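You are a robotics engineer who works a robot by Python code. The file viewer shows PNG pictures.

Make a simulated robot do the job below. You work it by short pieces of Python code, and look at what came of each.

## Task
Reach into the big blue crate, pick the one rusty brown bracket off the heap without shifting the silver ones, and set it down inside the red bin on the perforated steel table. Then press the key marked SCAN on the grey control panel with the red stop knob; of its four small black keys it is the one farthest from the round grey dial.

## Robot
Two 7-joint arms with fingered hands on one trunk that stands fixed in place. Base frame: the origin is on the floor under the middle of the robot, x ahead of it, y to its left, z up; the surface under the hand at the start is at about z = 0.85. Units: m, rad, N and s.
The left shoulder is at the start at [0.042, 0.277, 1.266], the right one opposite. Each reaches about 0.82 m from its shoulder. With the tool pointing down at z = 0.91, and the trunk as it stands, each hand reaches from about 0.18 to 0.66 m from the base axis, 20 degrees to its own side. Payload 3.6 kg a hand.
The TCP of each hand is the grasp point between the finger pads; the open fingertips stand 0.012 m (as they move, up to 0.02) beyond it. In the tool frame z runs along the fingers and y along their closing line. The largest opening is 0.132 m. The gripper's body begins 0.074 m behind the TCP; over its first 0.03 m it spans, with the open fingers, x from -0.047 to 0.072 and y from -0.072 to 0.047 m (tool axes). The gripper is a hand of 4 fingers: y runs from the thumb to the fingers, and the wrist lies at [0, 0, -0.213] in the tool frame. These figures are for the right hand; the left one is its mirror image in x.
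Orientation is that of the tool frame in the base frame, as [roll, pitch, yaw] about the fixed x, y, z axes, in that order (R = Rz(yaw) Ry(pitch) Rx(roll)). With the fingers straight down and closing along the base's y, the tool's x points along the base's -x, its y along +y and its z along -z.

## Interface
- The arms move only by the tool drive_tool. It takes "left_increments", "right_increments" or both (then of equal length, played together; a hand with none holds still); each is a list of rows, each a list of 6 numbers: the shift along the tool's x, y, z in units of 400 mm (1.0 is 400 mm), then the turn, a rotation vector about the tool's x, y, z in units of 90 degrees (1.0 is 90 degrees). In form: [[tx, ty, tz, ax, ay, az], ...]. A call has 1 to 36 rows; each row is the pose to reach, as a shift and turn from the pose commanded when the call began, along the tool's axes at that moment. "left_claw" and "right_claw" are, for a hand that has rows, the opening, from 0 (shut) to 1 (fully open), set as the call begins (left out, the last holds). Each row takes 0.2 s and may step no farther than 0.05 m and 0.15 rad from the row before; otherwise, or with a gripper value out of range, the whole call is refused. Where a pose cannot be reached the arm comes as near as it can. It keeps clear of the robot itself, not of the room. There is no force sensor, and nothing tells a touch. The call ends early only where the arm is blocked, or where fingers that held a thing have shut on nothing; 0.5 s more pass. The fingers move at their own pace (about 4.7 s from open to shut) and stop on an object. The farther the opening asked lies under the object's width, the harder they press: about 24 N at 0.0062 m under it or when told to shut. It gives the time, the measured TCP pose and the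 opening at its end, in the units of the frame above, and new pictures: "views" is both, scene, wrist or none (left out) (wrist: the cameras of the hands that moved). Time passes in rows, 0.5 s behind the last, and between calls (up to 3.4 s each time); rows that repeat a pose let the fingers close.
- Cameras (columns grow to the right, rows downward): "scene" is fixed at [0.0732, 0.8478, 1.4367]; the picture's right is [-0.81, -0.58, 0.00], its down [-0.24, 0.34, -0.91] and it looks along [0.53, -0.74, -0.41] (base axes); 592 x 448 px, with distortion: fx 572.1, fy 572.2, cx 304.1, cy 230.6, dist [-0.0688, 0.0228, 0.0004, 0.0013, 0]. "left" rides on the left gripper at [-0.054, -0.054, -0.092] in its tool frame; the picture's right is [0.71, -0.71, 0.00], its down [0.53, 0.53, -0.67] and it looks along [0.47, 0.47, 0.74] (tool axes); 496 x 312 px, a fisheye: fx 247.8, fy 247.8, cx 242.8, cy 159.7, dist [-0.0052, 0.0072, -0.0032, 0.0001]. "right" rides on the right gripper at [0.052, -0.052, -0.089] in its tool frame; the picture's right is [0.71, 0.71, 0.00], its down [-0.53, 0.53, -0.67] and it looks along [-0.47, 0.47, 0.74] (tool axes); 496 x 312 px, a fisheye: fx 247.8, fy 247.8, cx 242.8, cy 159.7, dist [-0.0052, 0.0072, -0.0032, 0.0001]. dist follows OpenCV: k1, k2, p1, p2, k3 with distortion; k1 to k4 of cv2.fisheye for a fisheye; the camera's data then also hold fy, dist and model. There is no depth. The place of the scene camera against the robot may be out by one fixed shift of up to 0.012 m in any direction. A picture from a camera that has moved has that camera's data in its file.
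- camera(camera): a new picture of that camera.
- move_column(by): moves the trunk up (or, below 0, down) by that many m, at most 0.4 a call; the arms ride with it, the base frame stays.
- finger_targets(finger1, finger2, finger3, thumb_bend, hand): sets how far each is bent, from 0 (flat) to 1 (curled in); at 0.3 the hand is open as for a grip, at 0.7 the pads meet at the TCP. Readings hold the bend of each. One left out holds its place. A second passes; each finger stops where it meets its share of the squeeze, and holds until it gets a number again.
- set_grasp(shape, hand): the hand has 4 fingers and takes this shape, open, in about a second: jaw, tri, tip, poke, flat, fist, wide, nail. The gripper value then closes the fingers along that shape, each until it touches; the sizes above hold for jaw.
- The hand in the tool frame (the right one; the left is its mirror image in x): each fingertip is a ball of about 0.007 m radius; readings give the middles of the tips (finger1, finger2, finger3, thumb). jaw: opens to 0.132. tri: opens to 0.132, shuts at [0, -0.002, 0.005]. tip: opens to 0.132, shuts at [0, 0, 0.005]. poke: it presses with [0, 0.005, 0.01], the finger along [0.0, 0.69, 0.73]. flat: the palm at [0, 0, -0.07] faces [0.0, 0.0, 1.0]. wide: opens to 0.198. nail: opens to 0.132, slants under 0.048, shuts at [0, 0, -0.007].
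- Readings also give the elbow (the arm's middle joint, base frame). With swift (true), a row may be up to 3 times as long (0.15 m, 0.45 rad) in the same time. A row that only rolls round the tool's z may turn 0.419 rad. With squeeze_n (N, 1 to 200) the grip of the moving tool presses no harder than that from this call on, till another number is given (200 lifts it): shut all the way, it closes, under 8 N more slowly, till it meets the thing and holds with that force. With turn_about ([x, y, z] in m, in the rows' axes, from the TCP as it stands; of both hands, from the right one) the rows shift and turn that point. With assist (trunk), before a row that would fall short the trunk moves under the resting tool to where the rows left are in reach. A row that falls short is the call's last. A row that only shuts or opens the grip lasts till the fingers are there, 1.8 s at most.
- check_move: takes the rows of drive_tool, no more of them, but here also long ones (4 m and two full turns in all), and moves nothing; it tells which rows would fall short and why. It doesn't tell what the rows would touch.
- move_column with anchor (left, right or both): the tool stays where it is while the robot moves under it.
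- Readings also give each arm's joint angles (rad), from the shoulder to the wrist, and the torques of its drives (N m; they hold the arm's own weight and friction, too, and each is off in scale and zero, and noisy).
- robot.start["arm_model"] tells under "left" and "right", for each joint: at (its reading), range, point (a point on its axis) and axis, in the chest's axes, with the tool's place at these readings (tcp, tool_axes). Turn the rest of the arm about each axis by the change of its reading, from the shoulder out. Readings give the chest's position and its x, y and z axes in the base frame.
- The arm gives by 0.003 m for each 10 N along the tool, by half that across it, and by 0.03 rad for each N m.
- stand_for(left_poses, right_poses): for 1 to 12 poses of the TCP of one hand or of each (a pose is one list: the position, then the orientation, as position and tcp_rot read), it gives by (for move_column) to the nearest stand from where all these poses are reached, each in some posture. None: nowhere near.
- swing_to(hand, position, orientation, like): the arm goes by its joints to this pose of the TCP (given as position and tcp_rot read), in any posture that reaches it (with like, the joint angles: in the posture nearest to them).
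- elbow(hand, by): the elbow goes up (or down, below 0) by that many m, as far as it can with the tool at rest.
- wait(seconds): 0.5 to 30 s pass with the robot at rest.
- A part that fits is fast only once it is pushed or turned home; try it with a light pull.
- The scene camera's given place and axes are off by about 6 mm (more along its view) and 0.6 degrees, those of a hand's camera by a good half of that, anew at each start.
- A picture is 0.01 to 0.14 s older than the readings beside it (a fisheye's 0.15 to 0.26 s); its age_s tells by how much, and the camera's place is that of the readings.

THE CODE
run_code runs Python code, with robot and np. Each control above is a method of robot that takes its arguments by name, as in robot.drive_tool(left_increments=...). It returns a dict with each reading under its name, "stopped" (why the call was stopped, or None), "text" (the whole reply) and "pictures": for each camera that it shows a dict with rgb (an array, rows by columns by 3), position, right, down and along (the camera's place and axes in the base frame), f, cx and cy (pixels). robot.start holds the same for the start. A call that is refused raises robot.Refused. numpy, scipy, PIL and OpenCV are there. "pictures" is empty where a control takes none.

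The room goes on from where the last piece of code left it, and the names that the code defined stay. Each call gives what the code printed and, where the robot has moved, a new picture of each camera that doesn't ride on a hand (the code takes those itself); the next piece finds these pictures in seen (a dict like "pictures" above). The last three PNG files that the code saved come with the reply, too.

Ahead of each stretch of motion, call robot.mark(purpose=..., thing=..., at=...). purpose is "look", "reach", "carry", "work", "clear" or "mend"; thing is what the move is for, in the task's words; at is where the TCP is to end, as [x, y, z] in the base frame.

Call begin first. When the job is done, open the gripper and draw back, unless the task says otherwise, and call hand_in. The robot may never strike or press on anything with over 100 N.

Request:
begin()

```text
The code runs in /workdir/runs/start0.
time: 0.0
left_position: [0.3018, 0.2913, 1.2738]
left_tcp_rot: [-3.141, -0.001, 3.139]
left_width: 0.1317
left_shape: jaw
left_bend: [0.3, 0.3, 0.3, 0.3]
left_fingertips: [[-0.0735, -0.0003, 0.0046], [0.0003, 0.0732, 0.0052], [0.0734, -0.0002, 0.0047], [0.0, -0.0726, 0.0056]]
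left_joint angles: [1.48, 1.37, -0.627, 2.131, -0.958, 2.011, -0.276]
left_joint torques: [9.18, 2.61, 4.19, -1.9, 0.03, -0.03, 0.02]
left_elbow: [0.207, 0.5269, 1.3524]
right_position: [0.4181, -0.037, 1.186]
right_tcp_rot: [-3.142, 0.001, 3.141]
right_width: 0.1318
right_shape: jaw
right_bend: [0.3, 0.3, 0.3, 0.3]
right_fingertips: [[0.0715, -0.0004, 0.0044], [-0.0005, 0.0717, 0.0046], [-0.0722, 0.0002, 0.0054], [0.0001, -0.0734, 0.0054]]
right_joint angles: [1.534, 0.426, -0.827, 1.576, 1.569, -2.011, -0.127]
right_joint torques: [13.46, 3.8, 5.7, 0.34, -0.05, -0.07, -0.02]
right_elbow: [0.3552, -0.2902, 1.2777]
trunk travel left (down, up): [-0.524, 0.152]
chest position: [0.0026, 0.0009, 1.2464]
chest axes: [[1.0, 0.0, -0.0075], [0.0, 1.0, 0.0], [0.0075, 0.0, 1.0]]
at 0 s; pictures: scene
```

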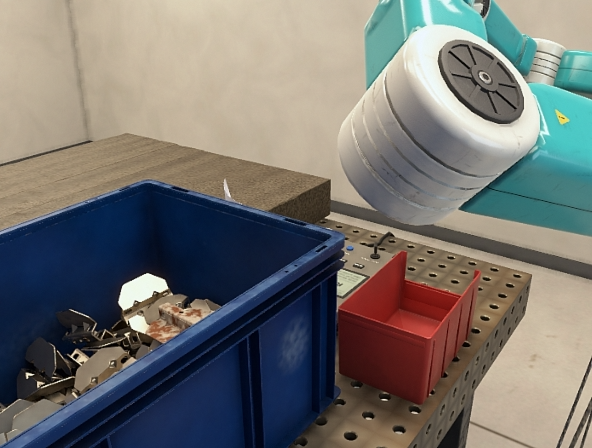

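```python
from PIL import Image
import cv2
print(robot.start.keys())
print(robot.start['arm_model'])
def save(pic,name,s=2):
    im=Image.fromarray(pic['rgb']); im=im.resize((im.width*s,im.height*s),Image.LANCZOS); im.save(name)
P={}
for c in ['scene','left','right']:
    r=robot.camera(camera=c); P[c]=r['pictures'][c]; save(P[c],c+'0.png')
    print({k:v for k,v in P[c].items() if k!='rgb'})
```

```text
dict_keys(['stopped', 'text', 'time', 'left_position', 'left_tcp_rot', 'left_width', 'left_shape', 'left_bend', 'left_fingertips', 'left_joint angles', 'left_joint torques', 'left_elbow', 'right_position', 'right_tcp_rot', 'right_width', 'right_shape', 'right_bend', 'right_fingertips', 'right_joint angles', 'right_joint torques', 'right_elbow', 'trunk travel left (down, up)', 'chest position', 'chest axes', 'pictures', 'arm_model'])
{'left': {'at': [1.47917, 1.37043, -0.62727, 2.13105, -0.95749, 2.01097, -0.27506], 'range': [[-1.15192, 2.96706], [-0.40143, 2.56563], [-2.56563, 2.56563], [0.03491, 2.51327], [-2.86234, 2.86234], [-2.00713, 2.00713], [-3.00197, 3.00197]], 'point': [[0.0189, 0.2145, 0.0015], [0.0389, 0.2772, 0.019], [0.0836, 0.3568, 0.0394], [0.205, 0.5283, 0.1057], [0.2483, 0.4615, 0.1605], [0.2959, 0.2911, 0.2444], [0.2963, 0.291, 0.1894]], 'axis': [[0.0003, -0.9553, -0.2956], [0.0907, -0.2943, 0.9514], [-0.4776, -0.8512, -0.2178], [0.6542, -0.1791, -0.7348], [-0.2429, 0.8703, -0.4285], [0.9623, 0.2721, 0.007], [-0.0075, 0.0006, 1.0]], 'slides': [False, False, False, False, False, False, False], 'tcp': [0.2975, 0.2909, 0.0315], 'tool_axes': [[-1.0, -0.0005, -0.0075], [-0.0005, 1.0, -0.0006], [0.0075, -0.0006, -1.0]]}, 'right': {'at': [1.53467, 0.42569, -0.82781, 1.57551, 1.5687, -2.01062, -0.12723], 'range': [[-1.15192, 2.96706], [-0.40143, 2.56563], [-2.56563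, 2.56563], [0.03491, 2.51327], [-2.86234, 2.86234], [-2.00713, 2.00713], [-3.00197, 3.00197]], 'point': [[0.0189, -0.2146, 0.0015], [0.039, -0.2769, 0.02], [0.1318, -0.2891, 0.0204], [0.3517, -0.2915, 0.0336], [0.3909, -0.2124, 0.0731], [0.4128, -0.0367, 0.1567], [0.4132, -0.0367, 0.1017]], 'axis': [[-0.0003, -0.9554, 0.2955], [-0.0353, -0.2953, -0.9548], [0.9915, -0.1304, 0.0037], [-0.059, -0.4229, 0.9043], [0.1116, 0.8974, 0.4269], [0.9919, -0.127, 0.0076], [0.0077, 0.0003, -1.0]], 'slides': [False, False, False, False, False, False, False], 'tcp': [0.4144, -0.0366, -0.0561], 'tool_axes': [[-1.0, 0.0001, -0.0077], [0.0001, 1.0, 0.0003], [0.0077, 0.0003, -1.0]]}}
{'position': array([0.0732, 0.8478, 1.4367]), 'right': array([-0.8142, -0.5806,  0.    ]), 'down': array([-0.2407,  0.3375, -0.91  ]), 'along': array([ 0.5284, -0.7409, -0.4146]), 'f': 572.1, 'cx': 304.1, 'cy': 230.6, 'fy': 572.2, 'dist': array([-0.0688,  0.0228,  0.0004,  0.0013,  0.    ]), 'model': 'radial', 'age_s': 0.095}
{'position': array([0.3553, 0.2366, 1.368 ]), 'right': array([-0.7068, -0.7074,  0.0013]), 'down': array([-0.5249,  0.5259,  0.6693]), 'along': array([-0.4741,  0.4723, -0.743 ]), 'f': 247.8, 'cx': 242.8, 'cy': 159.7, 'fy': 247.8, 'dist': array([-0.0052,  0.0072, -0.0032,  0.0001]), 'model': 'fisheye', 'age_s': 0.2}
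{'position': array([ 0.3643, -0.0901,  1.2759]), 'right': array([-7.069e-01,  7.073e-01,  6.000e-04]), 'down': array([0.5267, 0.5258, 0.668 ]), 'along': array([ 0.4722,  0.4724, -0.7442]), 'f': 247.8, 'cx': 242.8, 'cy': 159.7, 'fy': 247.8, 'dist': array([-0.0052,  0.0072, -0.0032,  0.0001]), 'model': 'fisheye', 'age_s': 0.2}
at 0 s; pictures: scene0.png, left0.png, right0.png
```

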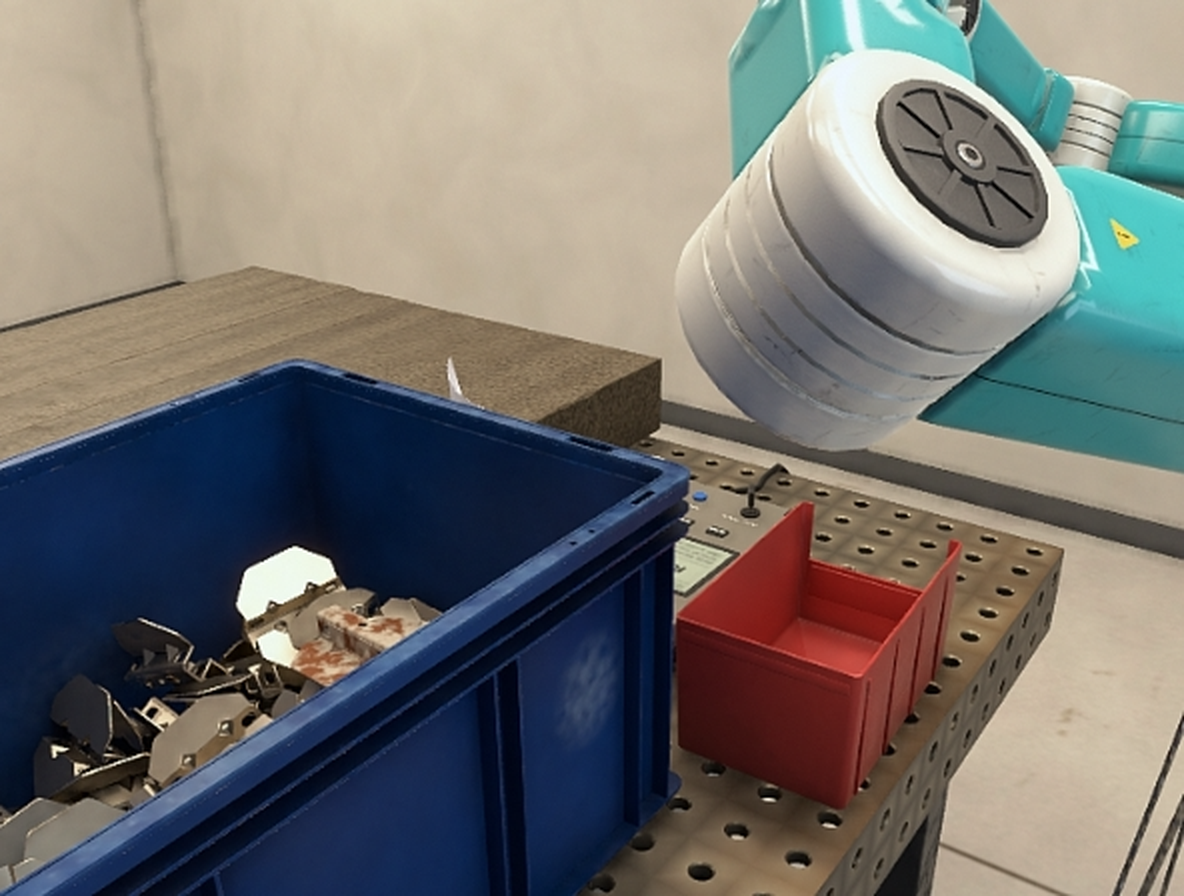

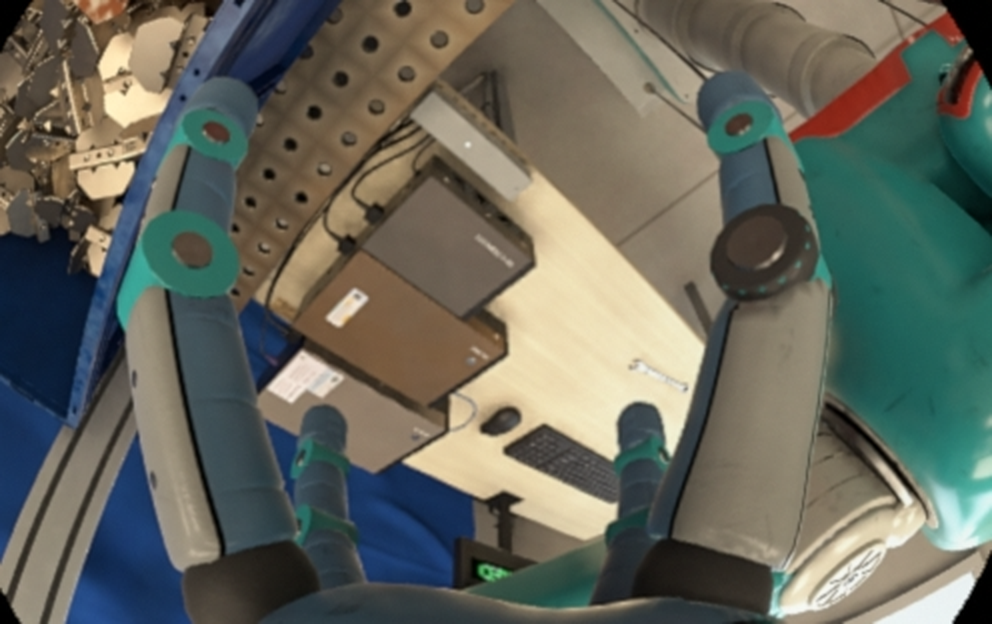

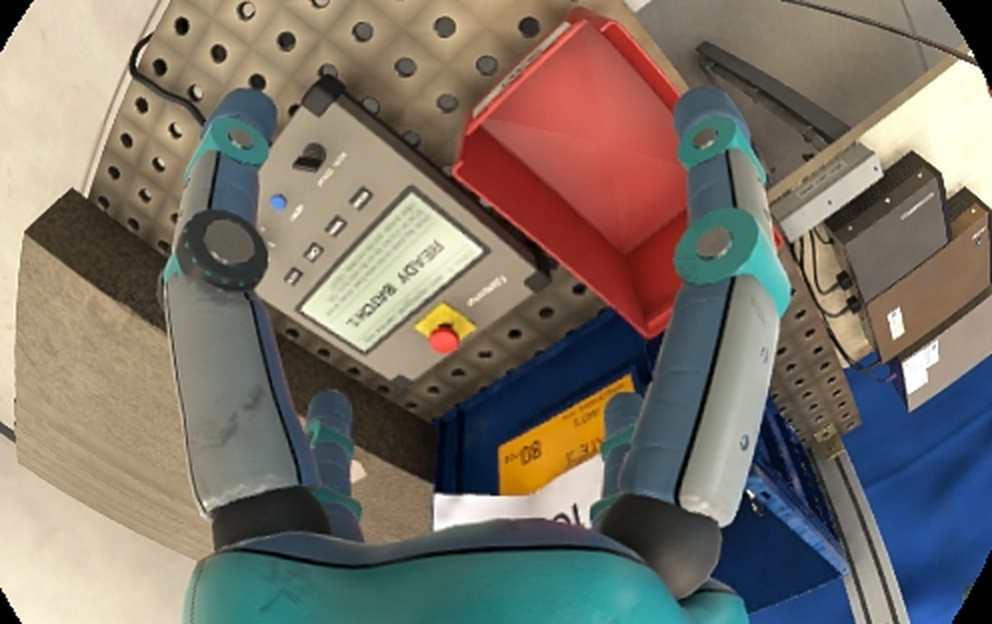

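```python
from scipy.spatial.transform import Rotation as Rot
def KD(p):
    return np.array([[p['f'],0,p['cx']],[0,p.get('fy',p['f']),p['cy']],[0,0,1.]]),np.array(p['dist'],float)
def Rc(p):
    M=np.stack([p['right'],p['down'],p['along']],1); u,s,vt=np.linalg.svd(M); return u@vt
def ray(p,u,v):
    K,D=KD(p); x=np.array([[[u,v]]],float)
    n=(cv2.fisheye.undistortPoints(x,K,D) if p['model']=='fisheye' else cv2.undistortPoints(x,K,D))[0,0]
    d=Rc(p)@np.array([n[0],n[1],1]); return d/np.linalg.norm(d)
def onz(p,u,v,z):
    d=ray(p,u,v); return p['position']+d*(z-p['position'][2])/d[2]
def proj(p,X):
    X=np.atleast_2d(X); c=(X-p['position'])@Rc(p); K,D=KD(p)
    if p['model']=='fisheye':
        r=np.hypot(c[:,0],c[:,1])+1e-12; th=np.arctan2(r,c[:,2]); t=th*(1+D[0]*th**2+D[1]*th**4+D[2]*th**6+D[3]*th**8)
        return np.stack([K[0,0]*t*c[:,0]/r+K[0,2],K[1,1]*t*c[:,1]/r+K[1,2]],1)
    x=c[:,0]/c[:,2];y=c[:,1]/c[:,2];r2=x*x+y*y;k=1+D[0]*r2+D[1]*r2**2+D[4]*r2**3
    xd=x*k+2*D[2]*x*y+D[3]*(r2+2*x*x);yd=y*k+D[2]*(r2+2*y*y)+2*D[3]*x*y
    return np.stack([K[0,0]*xd+K[0,2],K[1,1]*yd+K[1,2]],1)
def tri(obs):
    A=np.zeros((3,3));b=np.zeros(3)
    for p,u,v in obs:
        d=ray(p,u,v);M=np.eye(3)-np.outer(d,d);A+=M;b+=M@p['position']
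    X=np.linalg.solve(A,b)
    return X,[round(float(np.linalg.norm(np.cross(X-p['position'],ray(p,u,v)))),4) for p,u,v in obs]
def ortho(p,z,x0,x1,y0,y1,res,name,step=0.05):
    xs=np.arange(x1,x0,-res);ys=np.arange(y1,y0,-res)
    YY,XX=np.meshgrid(ys,xs); uv=proj(p,np.stack([XX.ravel(),YY.ravel(),np.full(XX.size,z)],1)).reshape(*XX.shape,2).astype(np.float32)
    im=cv2.remap(p['rgb'],uv[...,0],uv[...,1],cv2.INTER_CUBIC)
    for x in np.arange(np.ceil(x0/step)*step,x1,step):
        r=int((x1-x)/res); cv2.line(im,(0,r),(12,r),(0,255,0),1); cv2.putText(im,'%.2f'%x,(14,r+4),0,0.4,(0,255,0),1)
        for y in np.arange(np.ceil(y0/step)*step,y1,step):
            cv2.circle(im,(int((y1-y)/res),r),1,(0,255,0),-1)
    for y in np.arange(np.ceil(y0/step)*step,y1,step):
        c=int((y1-y)/res); cv2.line(im,(c,0),(c,12),(0,255,0),1); cv2.putText(im,'%.2f'%y,(c-16,24),0,0.4,(0,255,0),1)
    Image.fromarray(im).save(name); return im
def crop(p,u0,v0,u1,v1,s,name):
    im=Image.fromarray(p['rgb'][v0:v1,u0:u1]); im=im.resize((im.width*s,im.height*s),Image.BICUBIC); im.save(name); return np.array(im)
np.set_printoptions(precision=4,suppress=True)
S,L,R=P['scene'],P['left'],P['right']
h=lambda u,v:((u+.5)/2-.5,(v+.5)/2-.5)
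print('bin near corner far(+x,-y) top',tri([(S,*h(806,503)),(R,*h(456,172))]))
print('bin (+x,+y) top',tri([(S,*h(678,617)),(R,*h(650,337))]))
print('bin (-x,-y) top',tri([(S,*h(957,541)),(R,*h(614,20))]))
print('blue btn',tri([(S,*h(700,496)),(R,*h(278,202))]))
print('key',tri([(S,*h(717,531)),(R,*h(361,198))]))
ortho(R,0.87,0.15,0.75,-0.45,0.3,0.0008,'o1.png')
crop(S,90,250,250,370,6,'c1.png')
ortho(L,1.0,0.2,0.9,-0.05,0.75,0.001,'o2.png')
```

```text
bin near corner far(+x,-y) top (array([ 0.4701, -0.008 ,  0.9764]), [0.0056, 0.0056])
bin (+x,+y) top (array([0.4639, 0.216 , 0.9727]), [0.0047, 0.0047])
bin (-x,-y) top (array([ 0.3309, -0.0144,  0.9755]), [0.0047, 0.0047])
blue btn (array([ 0.624 , -0.0851,  0.9081]), [0.0036, 0.0036])
key (array([ 0.5711, -0.0301,  0.9064]), [0.0037, 0.0037])
at 0 s; pictures: o1.png, c1.png, o2.png
```

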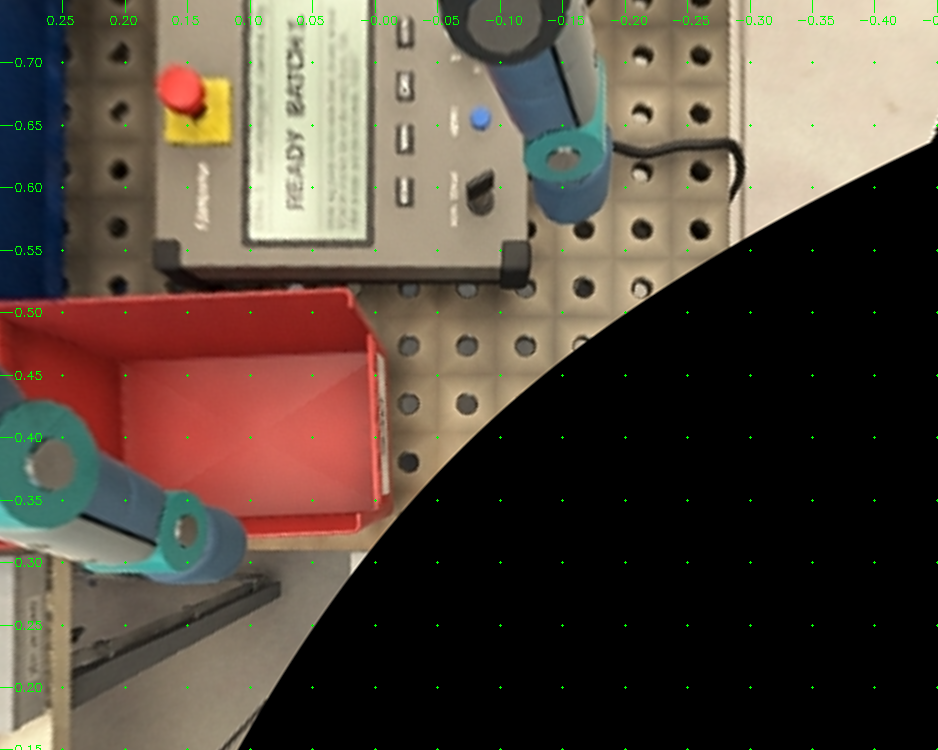

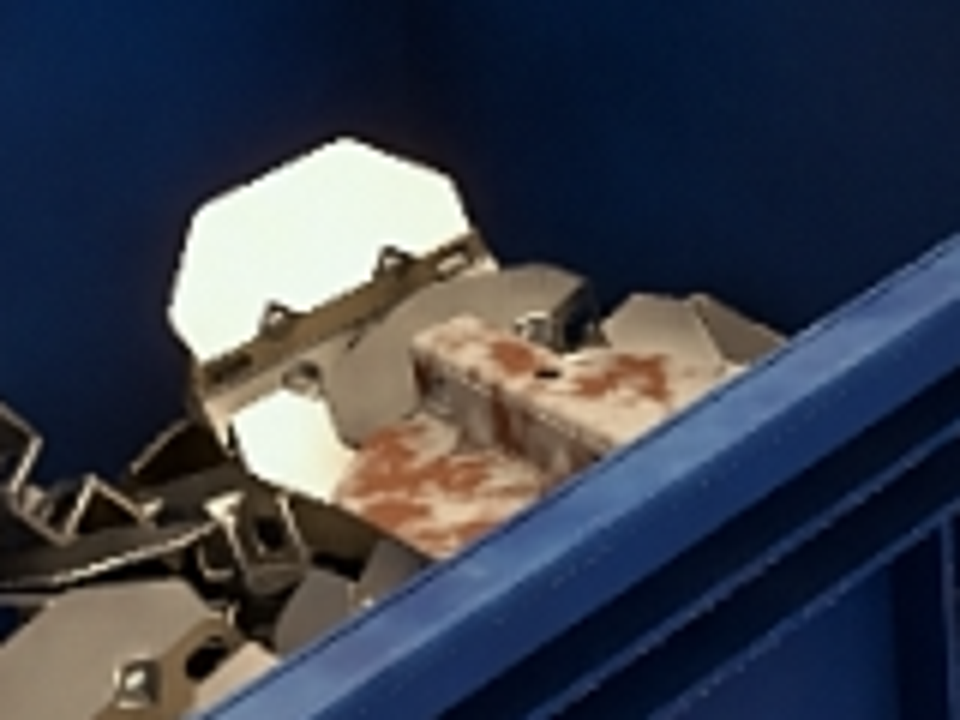

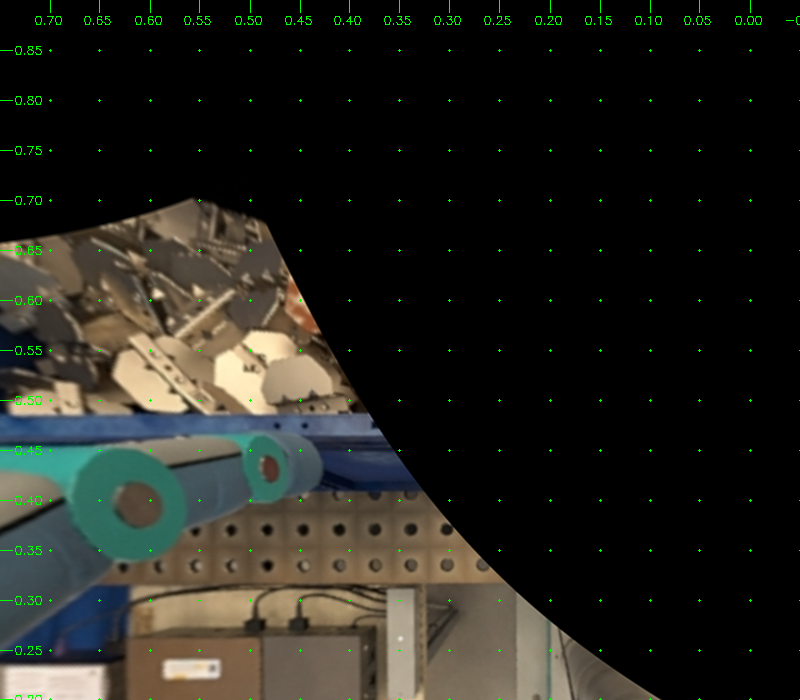

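```python
for z in [1.12,1.15,1.17,1.2]:
    print(z,[onz(S,*h(*q),z) for q in [(688,468),(295,360),(0,465),(60,880)]])
    print('   L',[onz(L,*h(*q),z) for q in [(72,425),(222,10),(0,375)]],'R',onz(R,*h(850,570),z))
print('crate bottom corner', onz(S,*h(678,790),0.85), onz(R,*h(610,312),0.85), onz(R,*h(437,420),0.85))
for z in [0.95,1.0,1.03,1.06]:
    print(z,onz(S,90+400/6,250+480/6,z),onz(S,90+520/6,250+380/6,z),onz(L,*h(57,5),z))
crop(L,0,0,140,140,6,'c1.png')
crop(R,110,30,290,200,6,'c2.png')
```

```text
1.12 [array([0.4284, 0.2596, 1.12  ]), array([0.8096, 0.2671, 1.12  ]), array([0.8095, 0.5254, 1.12  ]), array([0.4249, 0.7098, 1.12  ])]
   L [array([0.4342, 0.8766, 1.12  ]), array([0.4417, 0.3393, 1.12  ]), array([0.5527, 0.8772, 1.12  ])] R [0.4323 0.7979 1.12  ]
1.15 [array([0.3948, 0.3153, 1.15  ]), array([0.7399, 0.3221, 1.15  ]), array([0.7398, 0.5559, 1.15  ]), array([0.3916, 0.7229, 1.15  ])]
   L [array([0.4247, 0.7992, 1.15  ]), array([0.4312, 0.3269, 1.15  ]), array([0.5289, 0.7997, 1.15  ])] R [0.4192 0.627  1.15  ]
1.17 [array([0.3723, 0.3525, 1.17  ]), array([0.6934, 0.3588, 1.17  ]), array([0.6933, 0.5763, 1.17  ]), array([0.3694, 0.7316, 1.17  ])]
   L [array([0.4183, 0.7476, 1.17  ]), array([0.4242, 0.3186, 1.17  ]), array([0.5129, 0.748 , 1.17  ])] R [0.4105 0.5131 1.17  ]
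1.2 [array([0.3387, 0.4082, 1.2   ]), array([0.6236, 0.4138, 1.2   ]), array([0.6235, 0.6068, 1.2   ]), array([0.3361, 0.7447, 1.2   ])]
   L [array([0.4088, 0.6701, 1.2   ]), array([0.4138, 0.3062, 1.2   ]), array([0.489 , 0.6705, 1.2   ])] R [0.3974 0.3422 1.2   ]
crate bottom corner [0.428  0.2595 0.85  ] [0.524  0.2735 0.85  ] [0.8215 0.2672 0.85  ]
0.95 [0.665  0.3973 0.95  ] [0.6747 0.3478 0.95  ] [0.6819 0.5059 0.95  ]
1.0 [0.6042 0.4436 1.    ] [0.6129 0.3991 1.    ] [0.6428 0.4737 1.    ]
1.03 [0.5678 0.4713 1.03  ] [0.5758 0.43   1.03  ] [0.6194 0.4543 1.03  ]
1.06 [0.5313 0.4991 1.06  ] [0.5387 0.4608 1.06  ] [0.596 0.435 1.06 ]
at 0 s; pictures: c1.png, c2.png
```

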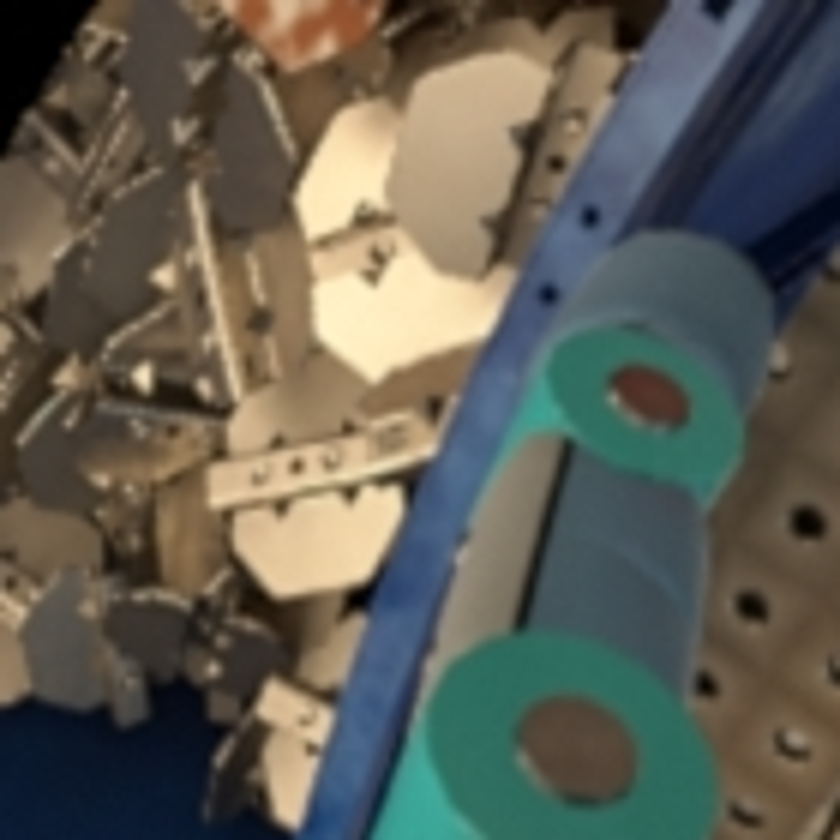

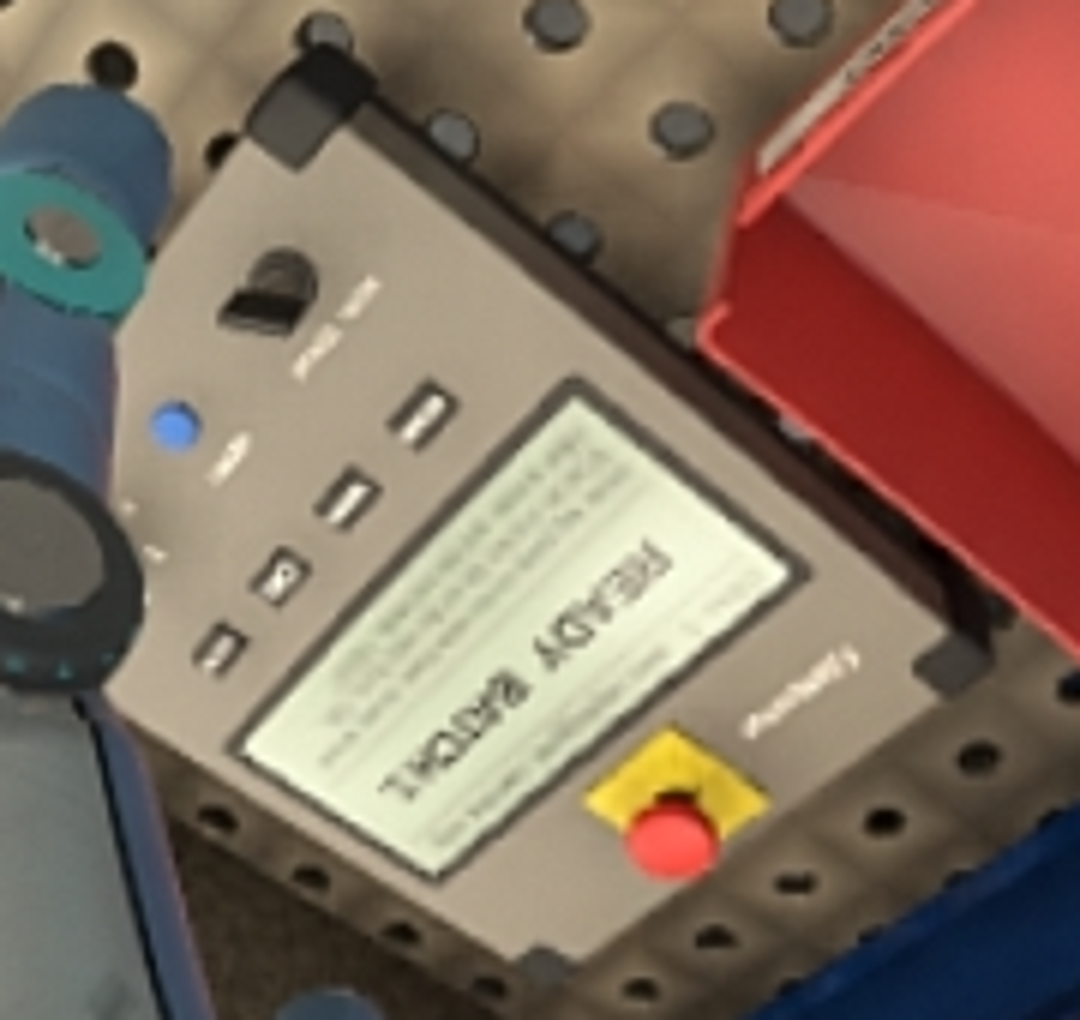

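```python
c=lambda u,v:(90+(u+.5)/6-.5,250+(v+.5)/6-.5)
for z in [1.0,1.02,1.04]:
    print(z,[onz(S,*c(*q),z) for q in [(414,338),(468,314),(618,443),(338,492),(362,443),(440,558),(668,358),(745,368)]])
last=robot.start
def Rm(rpy): return Rot.from_euler('xyz',rpy).as_matrix()
def down(yaw): return Rot.from_euler('z',yaw).as_matrix()@np.diag([-1.,1,-1])
cmd={s:(np.array(last[s+'_position']),Rm(last[s+'_tcp_rot'])) for s in ['left','right']}
def rows_for(side,poses):
    p0,R0=cmd[side]
    return [[float(x) for x in np.r_[R0.T@(np.array(p)-p0)/0.4,Rot.from_matrix(R0.T@Rr).as_rotvec()/(np.pi/2)]] for p,Rr in poses]
for poses in [[([0.58,0.41,1.2],down(0)),([0.6,0.41,1.12],down(0)),([0.6,0.41,1.0],down(0)),([0.62,0.41,1.0],down(0)),([0.64,0.41,1.0],down(0))]]:
    print(robot.check_move(left_increments=rows_for('left',poses))['text'])
print(robot.check_move(right_increments=rows_for('right',[([0.57,-0.03,1.0],down(0)),([0.57,-0.03,0.91],down(0))]))['text'])
print(robot.check_move(left_increments=rows_for('left',[([0.58,0.41,1.2],down(0)),([0.4,0.13,1.2],down(0)),([0.4,0.1,0.88],down(0))]))['text'])
```

```text
1.0 [array([0.6486, 0.4009, 1.    ]), array([0.6463, 0.3858, 1.    ]), array([0.5765, 0.4039, 1.    ]), array([0.6131, 0.4546, 1.    ]), array([0.6238, 0.4384, 1.    ]), array([0.5757, 0.4581, 1.    ]), array([0.5928, 0.3714, 1.    ]), array([0.5749, 0.3639, 1.    ])]
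1.02 [array([0.6222, 0.4214, 1.02  ]), array([0.62  , 0.4069, 1.02  ]), array([0.5534, 0.4242, 1.02  ]), array([0.5883, 0.4726, 1.02  ]), array([0.5986, 0.4571, 1.02  ]), array([0.5527, 0.476 , 1.02  ]), array([0.569 , 0.3933, 1.02  ]), array([0.552 , 0.3861, 1.02  ])]
1.04 [array([0.5959, 0.4418, 1.04  ]), array([0.5938, 0.4281, 1.04  ]), array([0.5304, 0.4446, 1.04  ]), array([0.5636, 0.4906, 1.04  ]), array([0.5734, 0.4759, 1.04  ]), array([0.5297, 0.4938, 1.04  ]), array([0.5452, 0.4151, 1.04  ]), array([0.529 , 0.4082, 1.04  ])]
left hand would fall short: row 5 (row 5: the arm is stretched; short by 0.011 m and 0.0 rad; no clear posture reaches the last pose from here; it does with the tool turned by [0.0, -0.262, 0.0] rad about the base axes; with assist the robot looks for a place from which the rows are in reach)
left fingertips at the last pose, as now bent (base frame): [[0.711, 0.411, 0.997], [0.638, 0.484, 0.997], [0.565, 0.41, 0.997], [0.639, 0.338, 0.997]]
every row is in reach
right fingertips at the last pose, as now bent (base frame): [[0.496, -0.03, 0.906], [0.568, 0.042, 0.906], [0.64, -0.03, 0.906], [0.568, -0.103, 0.906]]
every row is in reach
left fingertips at the last pose, as now bent (base frame): [[0.472, 0.1, 0.877], [0.399, 0.173, 0.877], [0.326, 0.1, 0.877], [0.4, 0.027, 0.877]]
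at 0 s; pictures: scene
```

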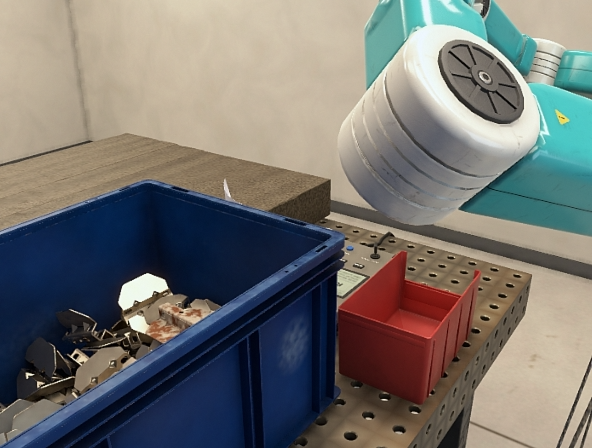

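```python
from scipy.spatial.transform import Slerp
def ease(n):
    t=np.arange(1,n+1)/n; return 0.5-0.5*np.cos(np.pi*t)
def line(side,p1,R1=None,vmax=0.04,wmax=0.12,nmin=3):
    p0,R0=cmd[side]; R1=R0 if R1 is None else R1; p1=np.array(p1,float)
    rv=Rot.from_matrix(R1@R0.T).as_rotvec()
    n=int(max(nmin,np.ceil(np.pi/2*np.linalg.norm(p1-p0)/vmax),np.ceil(np.pi/2*np.linalg.norm(rv)/wmax)))
    return [(p0+(p1-p0)*s,Rot.from_rotvec(rv*s).as_matrix()@R0) for s in ease(n)]
def show(r,sides):
    print('t',r['time'],'stopped',r['stopped'])
    for s in sides:
        for k in ['position','tcp_rot','width','bend','fingertips','joint angles','joint torques','elbow']:
            print(' ',s,k,r.get(s+'_'+k))
    print('  chest',r.get('chest position'))
def drive(left=None,right=None,**kw):
    global last
    a={}
    if left is not None: a['left_increments']=rows_for('left',left)
    if right is not None: a['right_increments']=rows_for('right',right)
    r=robot.drive_tool(**a,**kw); last=r
    for s,ps in [('left',left),('right',right)]:
        if ps is not None:
            if r['stopped'] is None and np.linalg.norm(np.array(r[s+'_position'])-ps[-1][0])<0.008: cmd[s]=(np.array(ps[-1][0]),ps[-1][1])
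            else: cmd[s]=(np.array(r[s+'_position']),Rm(r[s+'_tcp_rot'])); print('NOTE',r['text'])
    show(r,[s for s,ps in [('left',left),('right',right)] if ps is not None])
    return r
robot.mark(purpose='reach',thing='rusty brown bracket',at=[0.585,0.405,1.01])
r=robot.set_grasp(shape='tip',hand='left'); show(r,['left'])
r=drive(left=line('left',[0.575,0.40,1.17],down(0)),left_claw=0.6,views='both')
L1=r['pictures']['left'];S1=r['pictures']['scene']
save(L1,'l1.png',3)
```

```text
t 0.9 stopped None
  left position [0.3014, 0.2916, 1.2735]
  left tcp_rot [-3.141, -0.001, 3.139]
  left width 0.1317
  left bend [0.08, 0.3, 0.07, 0.23]
  left fingertips [[-0.0938, -0.0001, -0.0082], [0.0003, 0.0732, 0.0052], [0.0955, -0.0003, -0.0084], [0.0, -0.0726, 0.0056]]
  left joint angles [1.478, 1.372, -0.627, 2.133, -0.956, 2.011, -0.276]
  left joint torques [9.34, 2.48, 4.04, -1.99, -0.01, -0.03, 0.07]
  left elbow [0.2079, 0.5288, 1.3504]
  chest [0.0026, 0.0009, 1.2464]
t 4.7 stopped None
  left position [0.5717, 0.4023, 1.1722]
  left tcp_rot [-3.141, -0.001, 3.139]
  left width 0.0789
  left bend [0.09, 0.46, 0.07, 0.46]
  left fingertips [[-0.092, -0.0002, -0.0062], [0.0, 0.0459, 0.005], [0.0943, -0.0001, -0.0071], [-0.0002, -0.0456, 0.0051]]
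  left joint angles [1.522, 1.016, -1.126, 0.976, -1.543, 1.806, -1.279]
  left joint torques [15.91, 4.24, 5.06, 0.17, 0.1, 0.02, 0.06]
  left elbow [0.2923, 0.4535, 1.3185]
  chest [0.0028, 0.0009, 1.2466]
at 5 s; pictures: scene, l1.png
```

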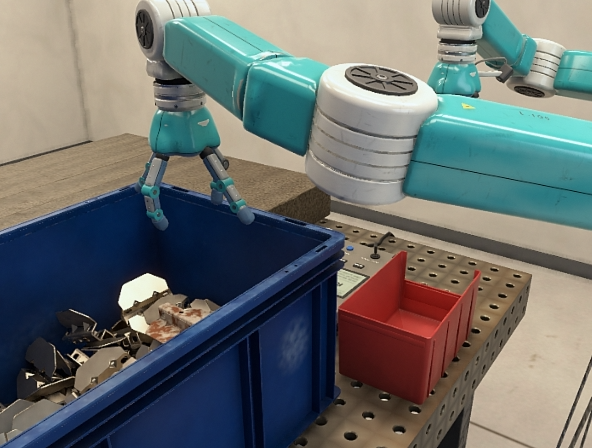

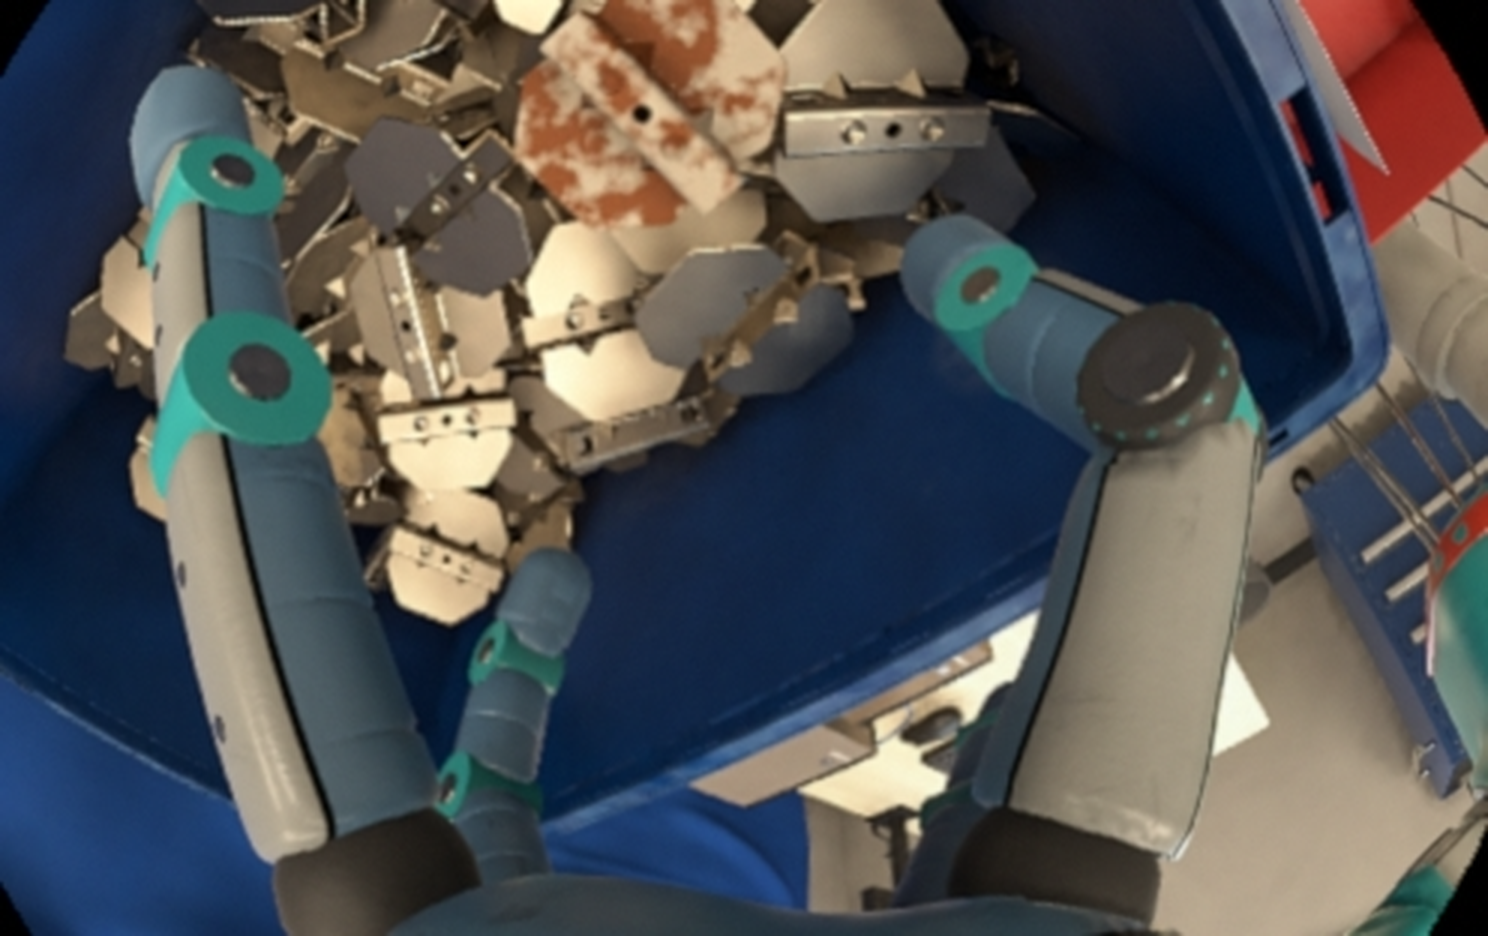

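```python
r=robot.camera(camera='left');L1=r['pictures']['left'];print(r['text'])
print({k:v for k,v in L1.items() if k!='rgb'})
crop(L1,155,0,285,100,8,'c1.png')
ortho(L1,1.015,0.48,0.72,0.28,0.54,0.0003,'o1.png',0.02)
crop(S1,135,290,225,350,12,'c2.png')
```

```text
taken
{'position': array([0.6266, 0.3474, 1.2659]), 'right': array([-0.7066, -0.7076,  0.0001]), 'down': array([-0.5261,  0.5255,  0.6686]), 'along': array([-0.4732,  0.4724, -0.7436]), 'f': 247.8, 'cx': 242.8, 'cy': 159.7, 'fy': 247.8, 'dist': array([-0.0052,  0.0072, -0.0032,  0.0001]), 'model': 'fisheye', 'age_s': 0.197}
at 5 s; pictures: c1.png, o1.png, c2.png
```

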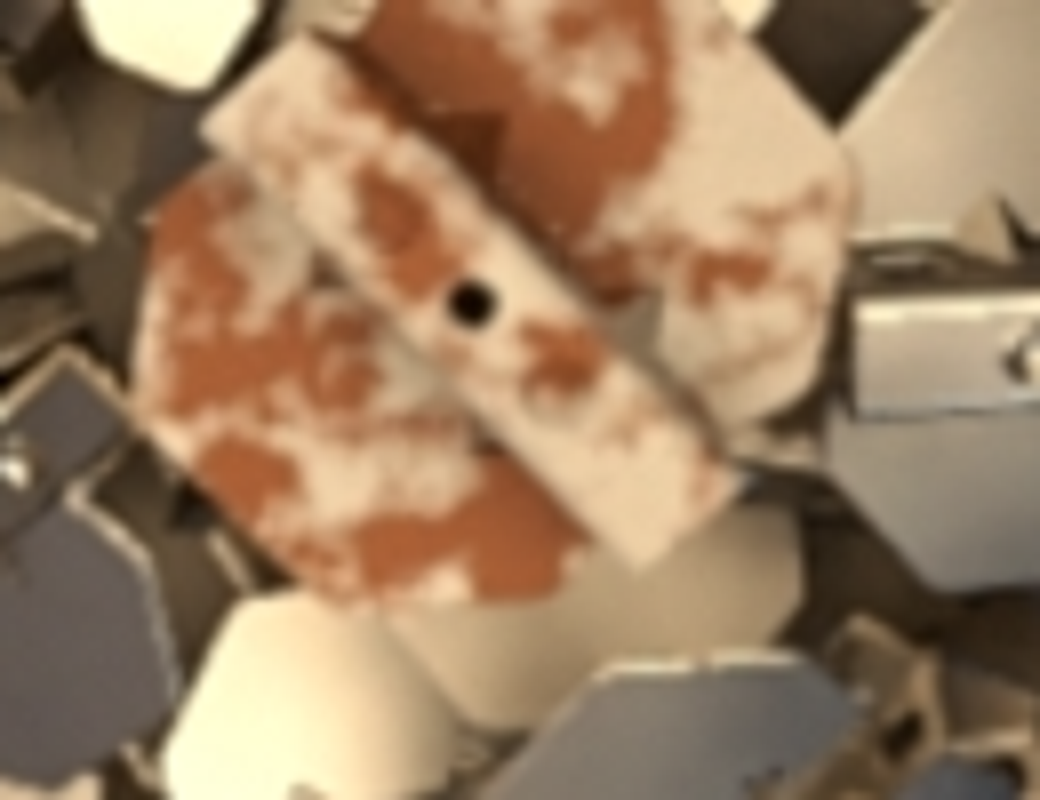

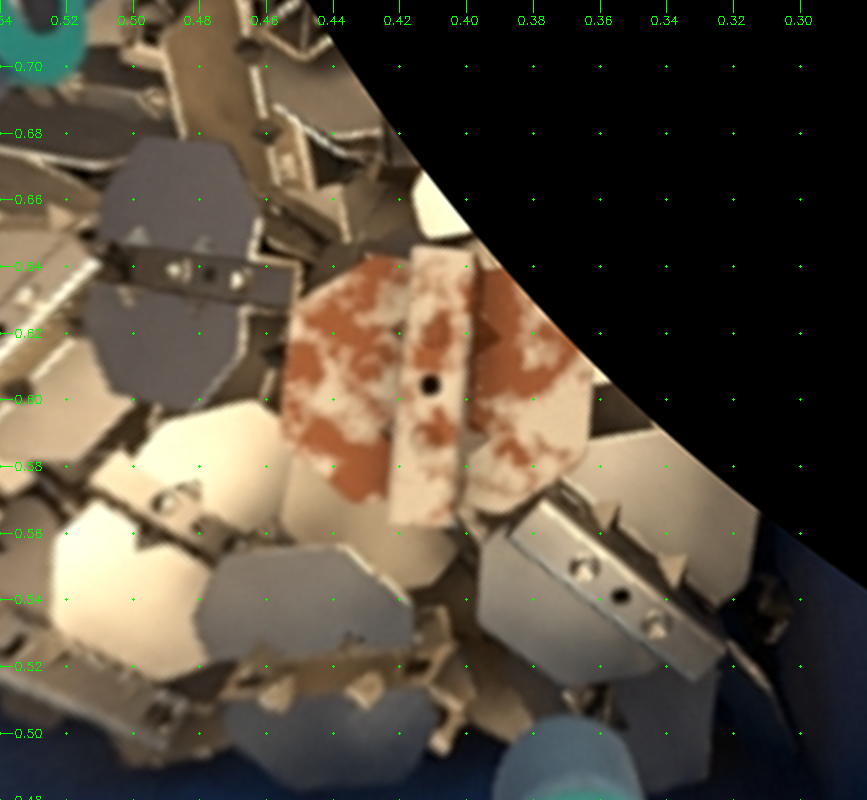

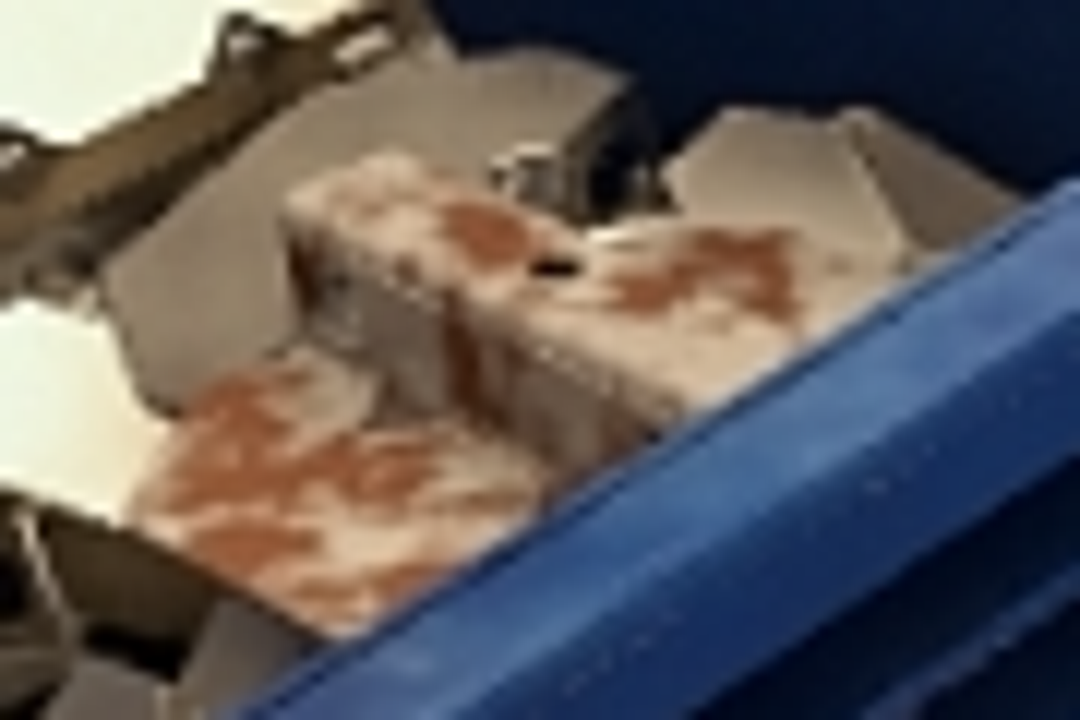

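```python
def cf(u0,v0,s): return lambda u,v:(u0+(u+.5)/s-.5,v0+(v+.5)/s-.5)
a=cf(155,0,8);b=cf(135,290,12);c0=cf(0,0,6)
for n,qa,qb in [('hole',(472,302),(555,268)),('far +y',(200,130),(282,205)),('far -y',(305,33),(395,152)),('spot',(400,232),(487,235)),('wing spot',(245,475),(255,545)),('wing corner',(135,400),(128,515)),('wing corner2',(155,210),(225,372)),('-y wing spot',(660,130),(785,315))]:
    print(n,tri([(L1,*a(*qa)),(S1,*b(*qb))]))
print('corner L0',tri([(L1,*a(335,610)),(L,*c0(290,72))]))
print('spot L0',tri([(L1,*a(245,475)),(L,*c0(250,10))]))
h3=cf(0,0,3)
print('silver hole',tri([(L1,*h3(447,419)),(L,*c0(296,466))]))
print('paper tip',tri([(L1,*h3(1388,172)),(S,*h(450,358))]))
# fingertips in scene
p=np.array(last['left_position']);Rr=Rm(last['left_tcp_rot'])
tips=np.array(last['left_fingertips'])@Rr.T+p
print(proj(S1,tips),proj(L1,tips))
im=crop(S1,130,150,270,240,8,'c2.png')
for u,v in proj(S1,tips): cv2.circle(im,(int((u-130+.5)*8),int((v-150+.5)*8)),5,(255,0,0),-1)
Image.fromarray(im).save('c2.png')
im=crop(L1,0,0,496,312,3,'c1.png')
for u,v in proj(L1,tips): cv2.circle(im,(int((u+.5)*3),int((v+.5)*3)),5,(255,0,0),-1)
Image.fromarray(im).save('c1.png')
```

```text
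hole (array([0.601 , 0.408 , 1.0115]), [0.005, 0.005])
far +y (array([0.6422, 0.4138, 1.0086]), [0.0056, 0.0056])
far -y (array([0.641 , 0.3963, 1.0071]), [0.0048, 0.0048])
spot (array([0.6138, 0.407 , 1.0109]), [0.0053, 0.0053])
wing spot (array([0.606 , 0.4517, 0.9967]), [0.0058, 0.0058])
wing corner (array([0.6252, 0.454 , 0.9945]), [0.0059, 0.0059])
wing corner2 (array([0.6395, 0.4291, 0.995 ]), [0.0073, 0.0073])
-y wing spot (array([0.5975, 0.3774, 0.9899]), [0.0054, 0.0054])
corner L0 (array([0.5872, 0.4621, 1.0029]), [0.001, 0.001])
spot L0 (array([0.6103, 0.4536, 1.004 ]), [0.0004, 0.0004])
silver hole (array([0.5659, 0.6463, 0.9303]), [0.0012, 0.0012])
paper tip (array([0.5734, 0.3137, 1.1946]), [0.0142, 0.0142])
[[136.0278 187.0222]
 [156.6779 222.4525]
 [242.1352 218.7666]
 [210.8569 199.3596]] [[ 77.9106  33.7673]
 [188.8802 185.7821]
 [337.2153 230.1378]
 [315.0788  87.0512]]
at 5 s; pictures: c2.png, c1.png
```

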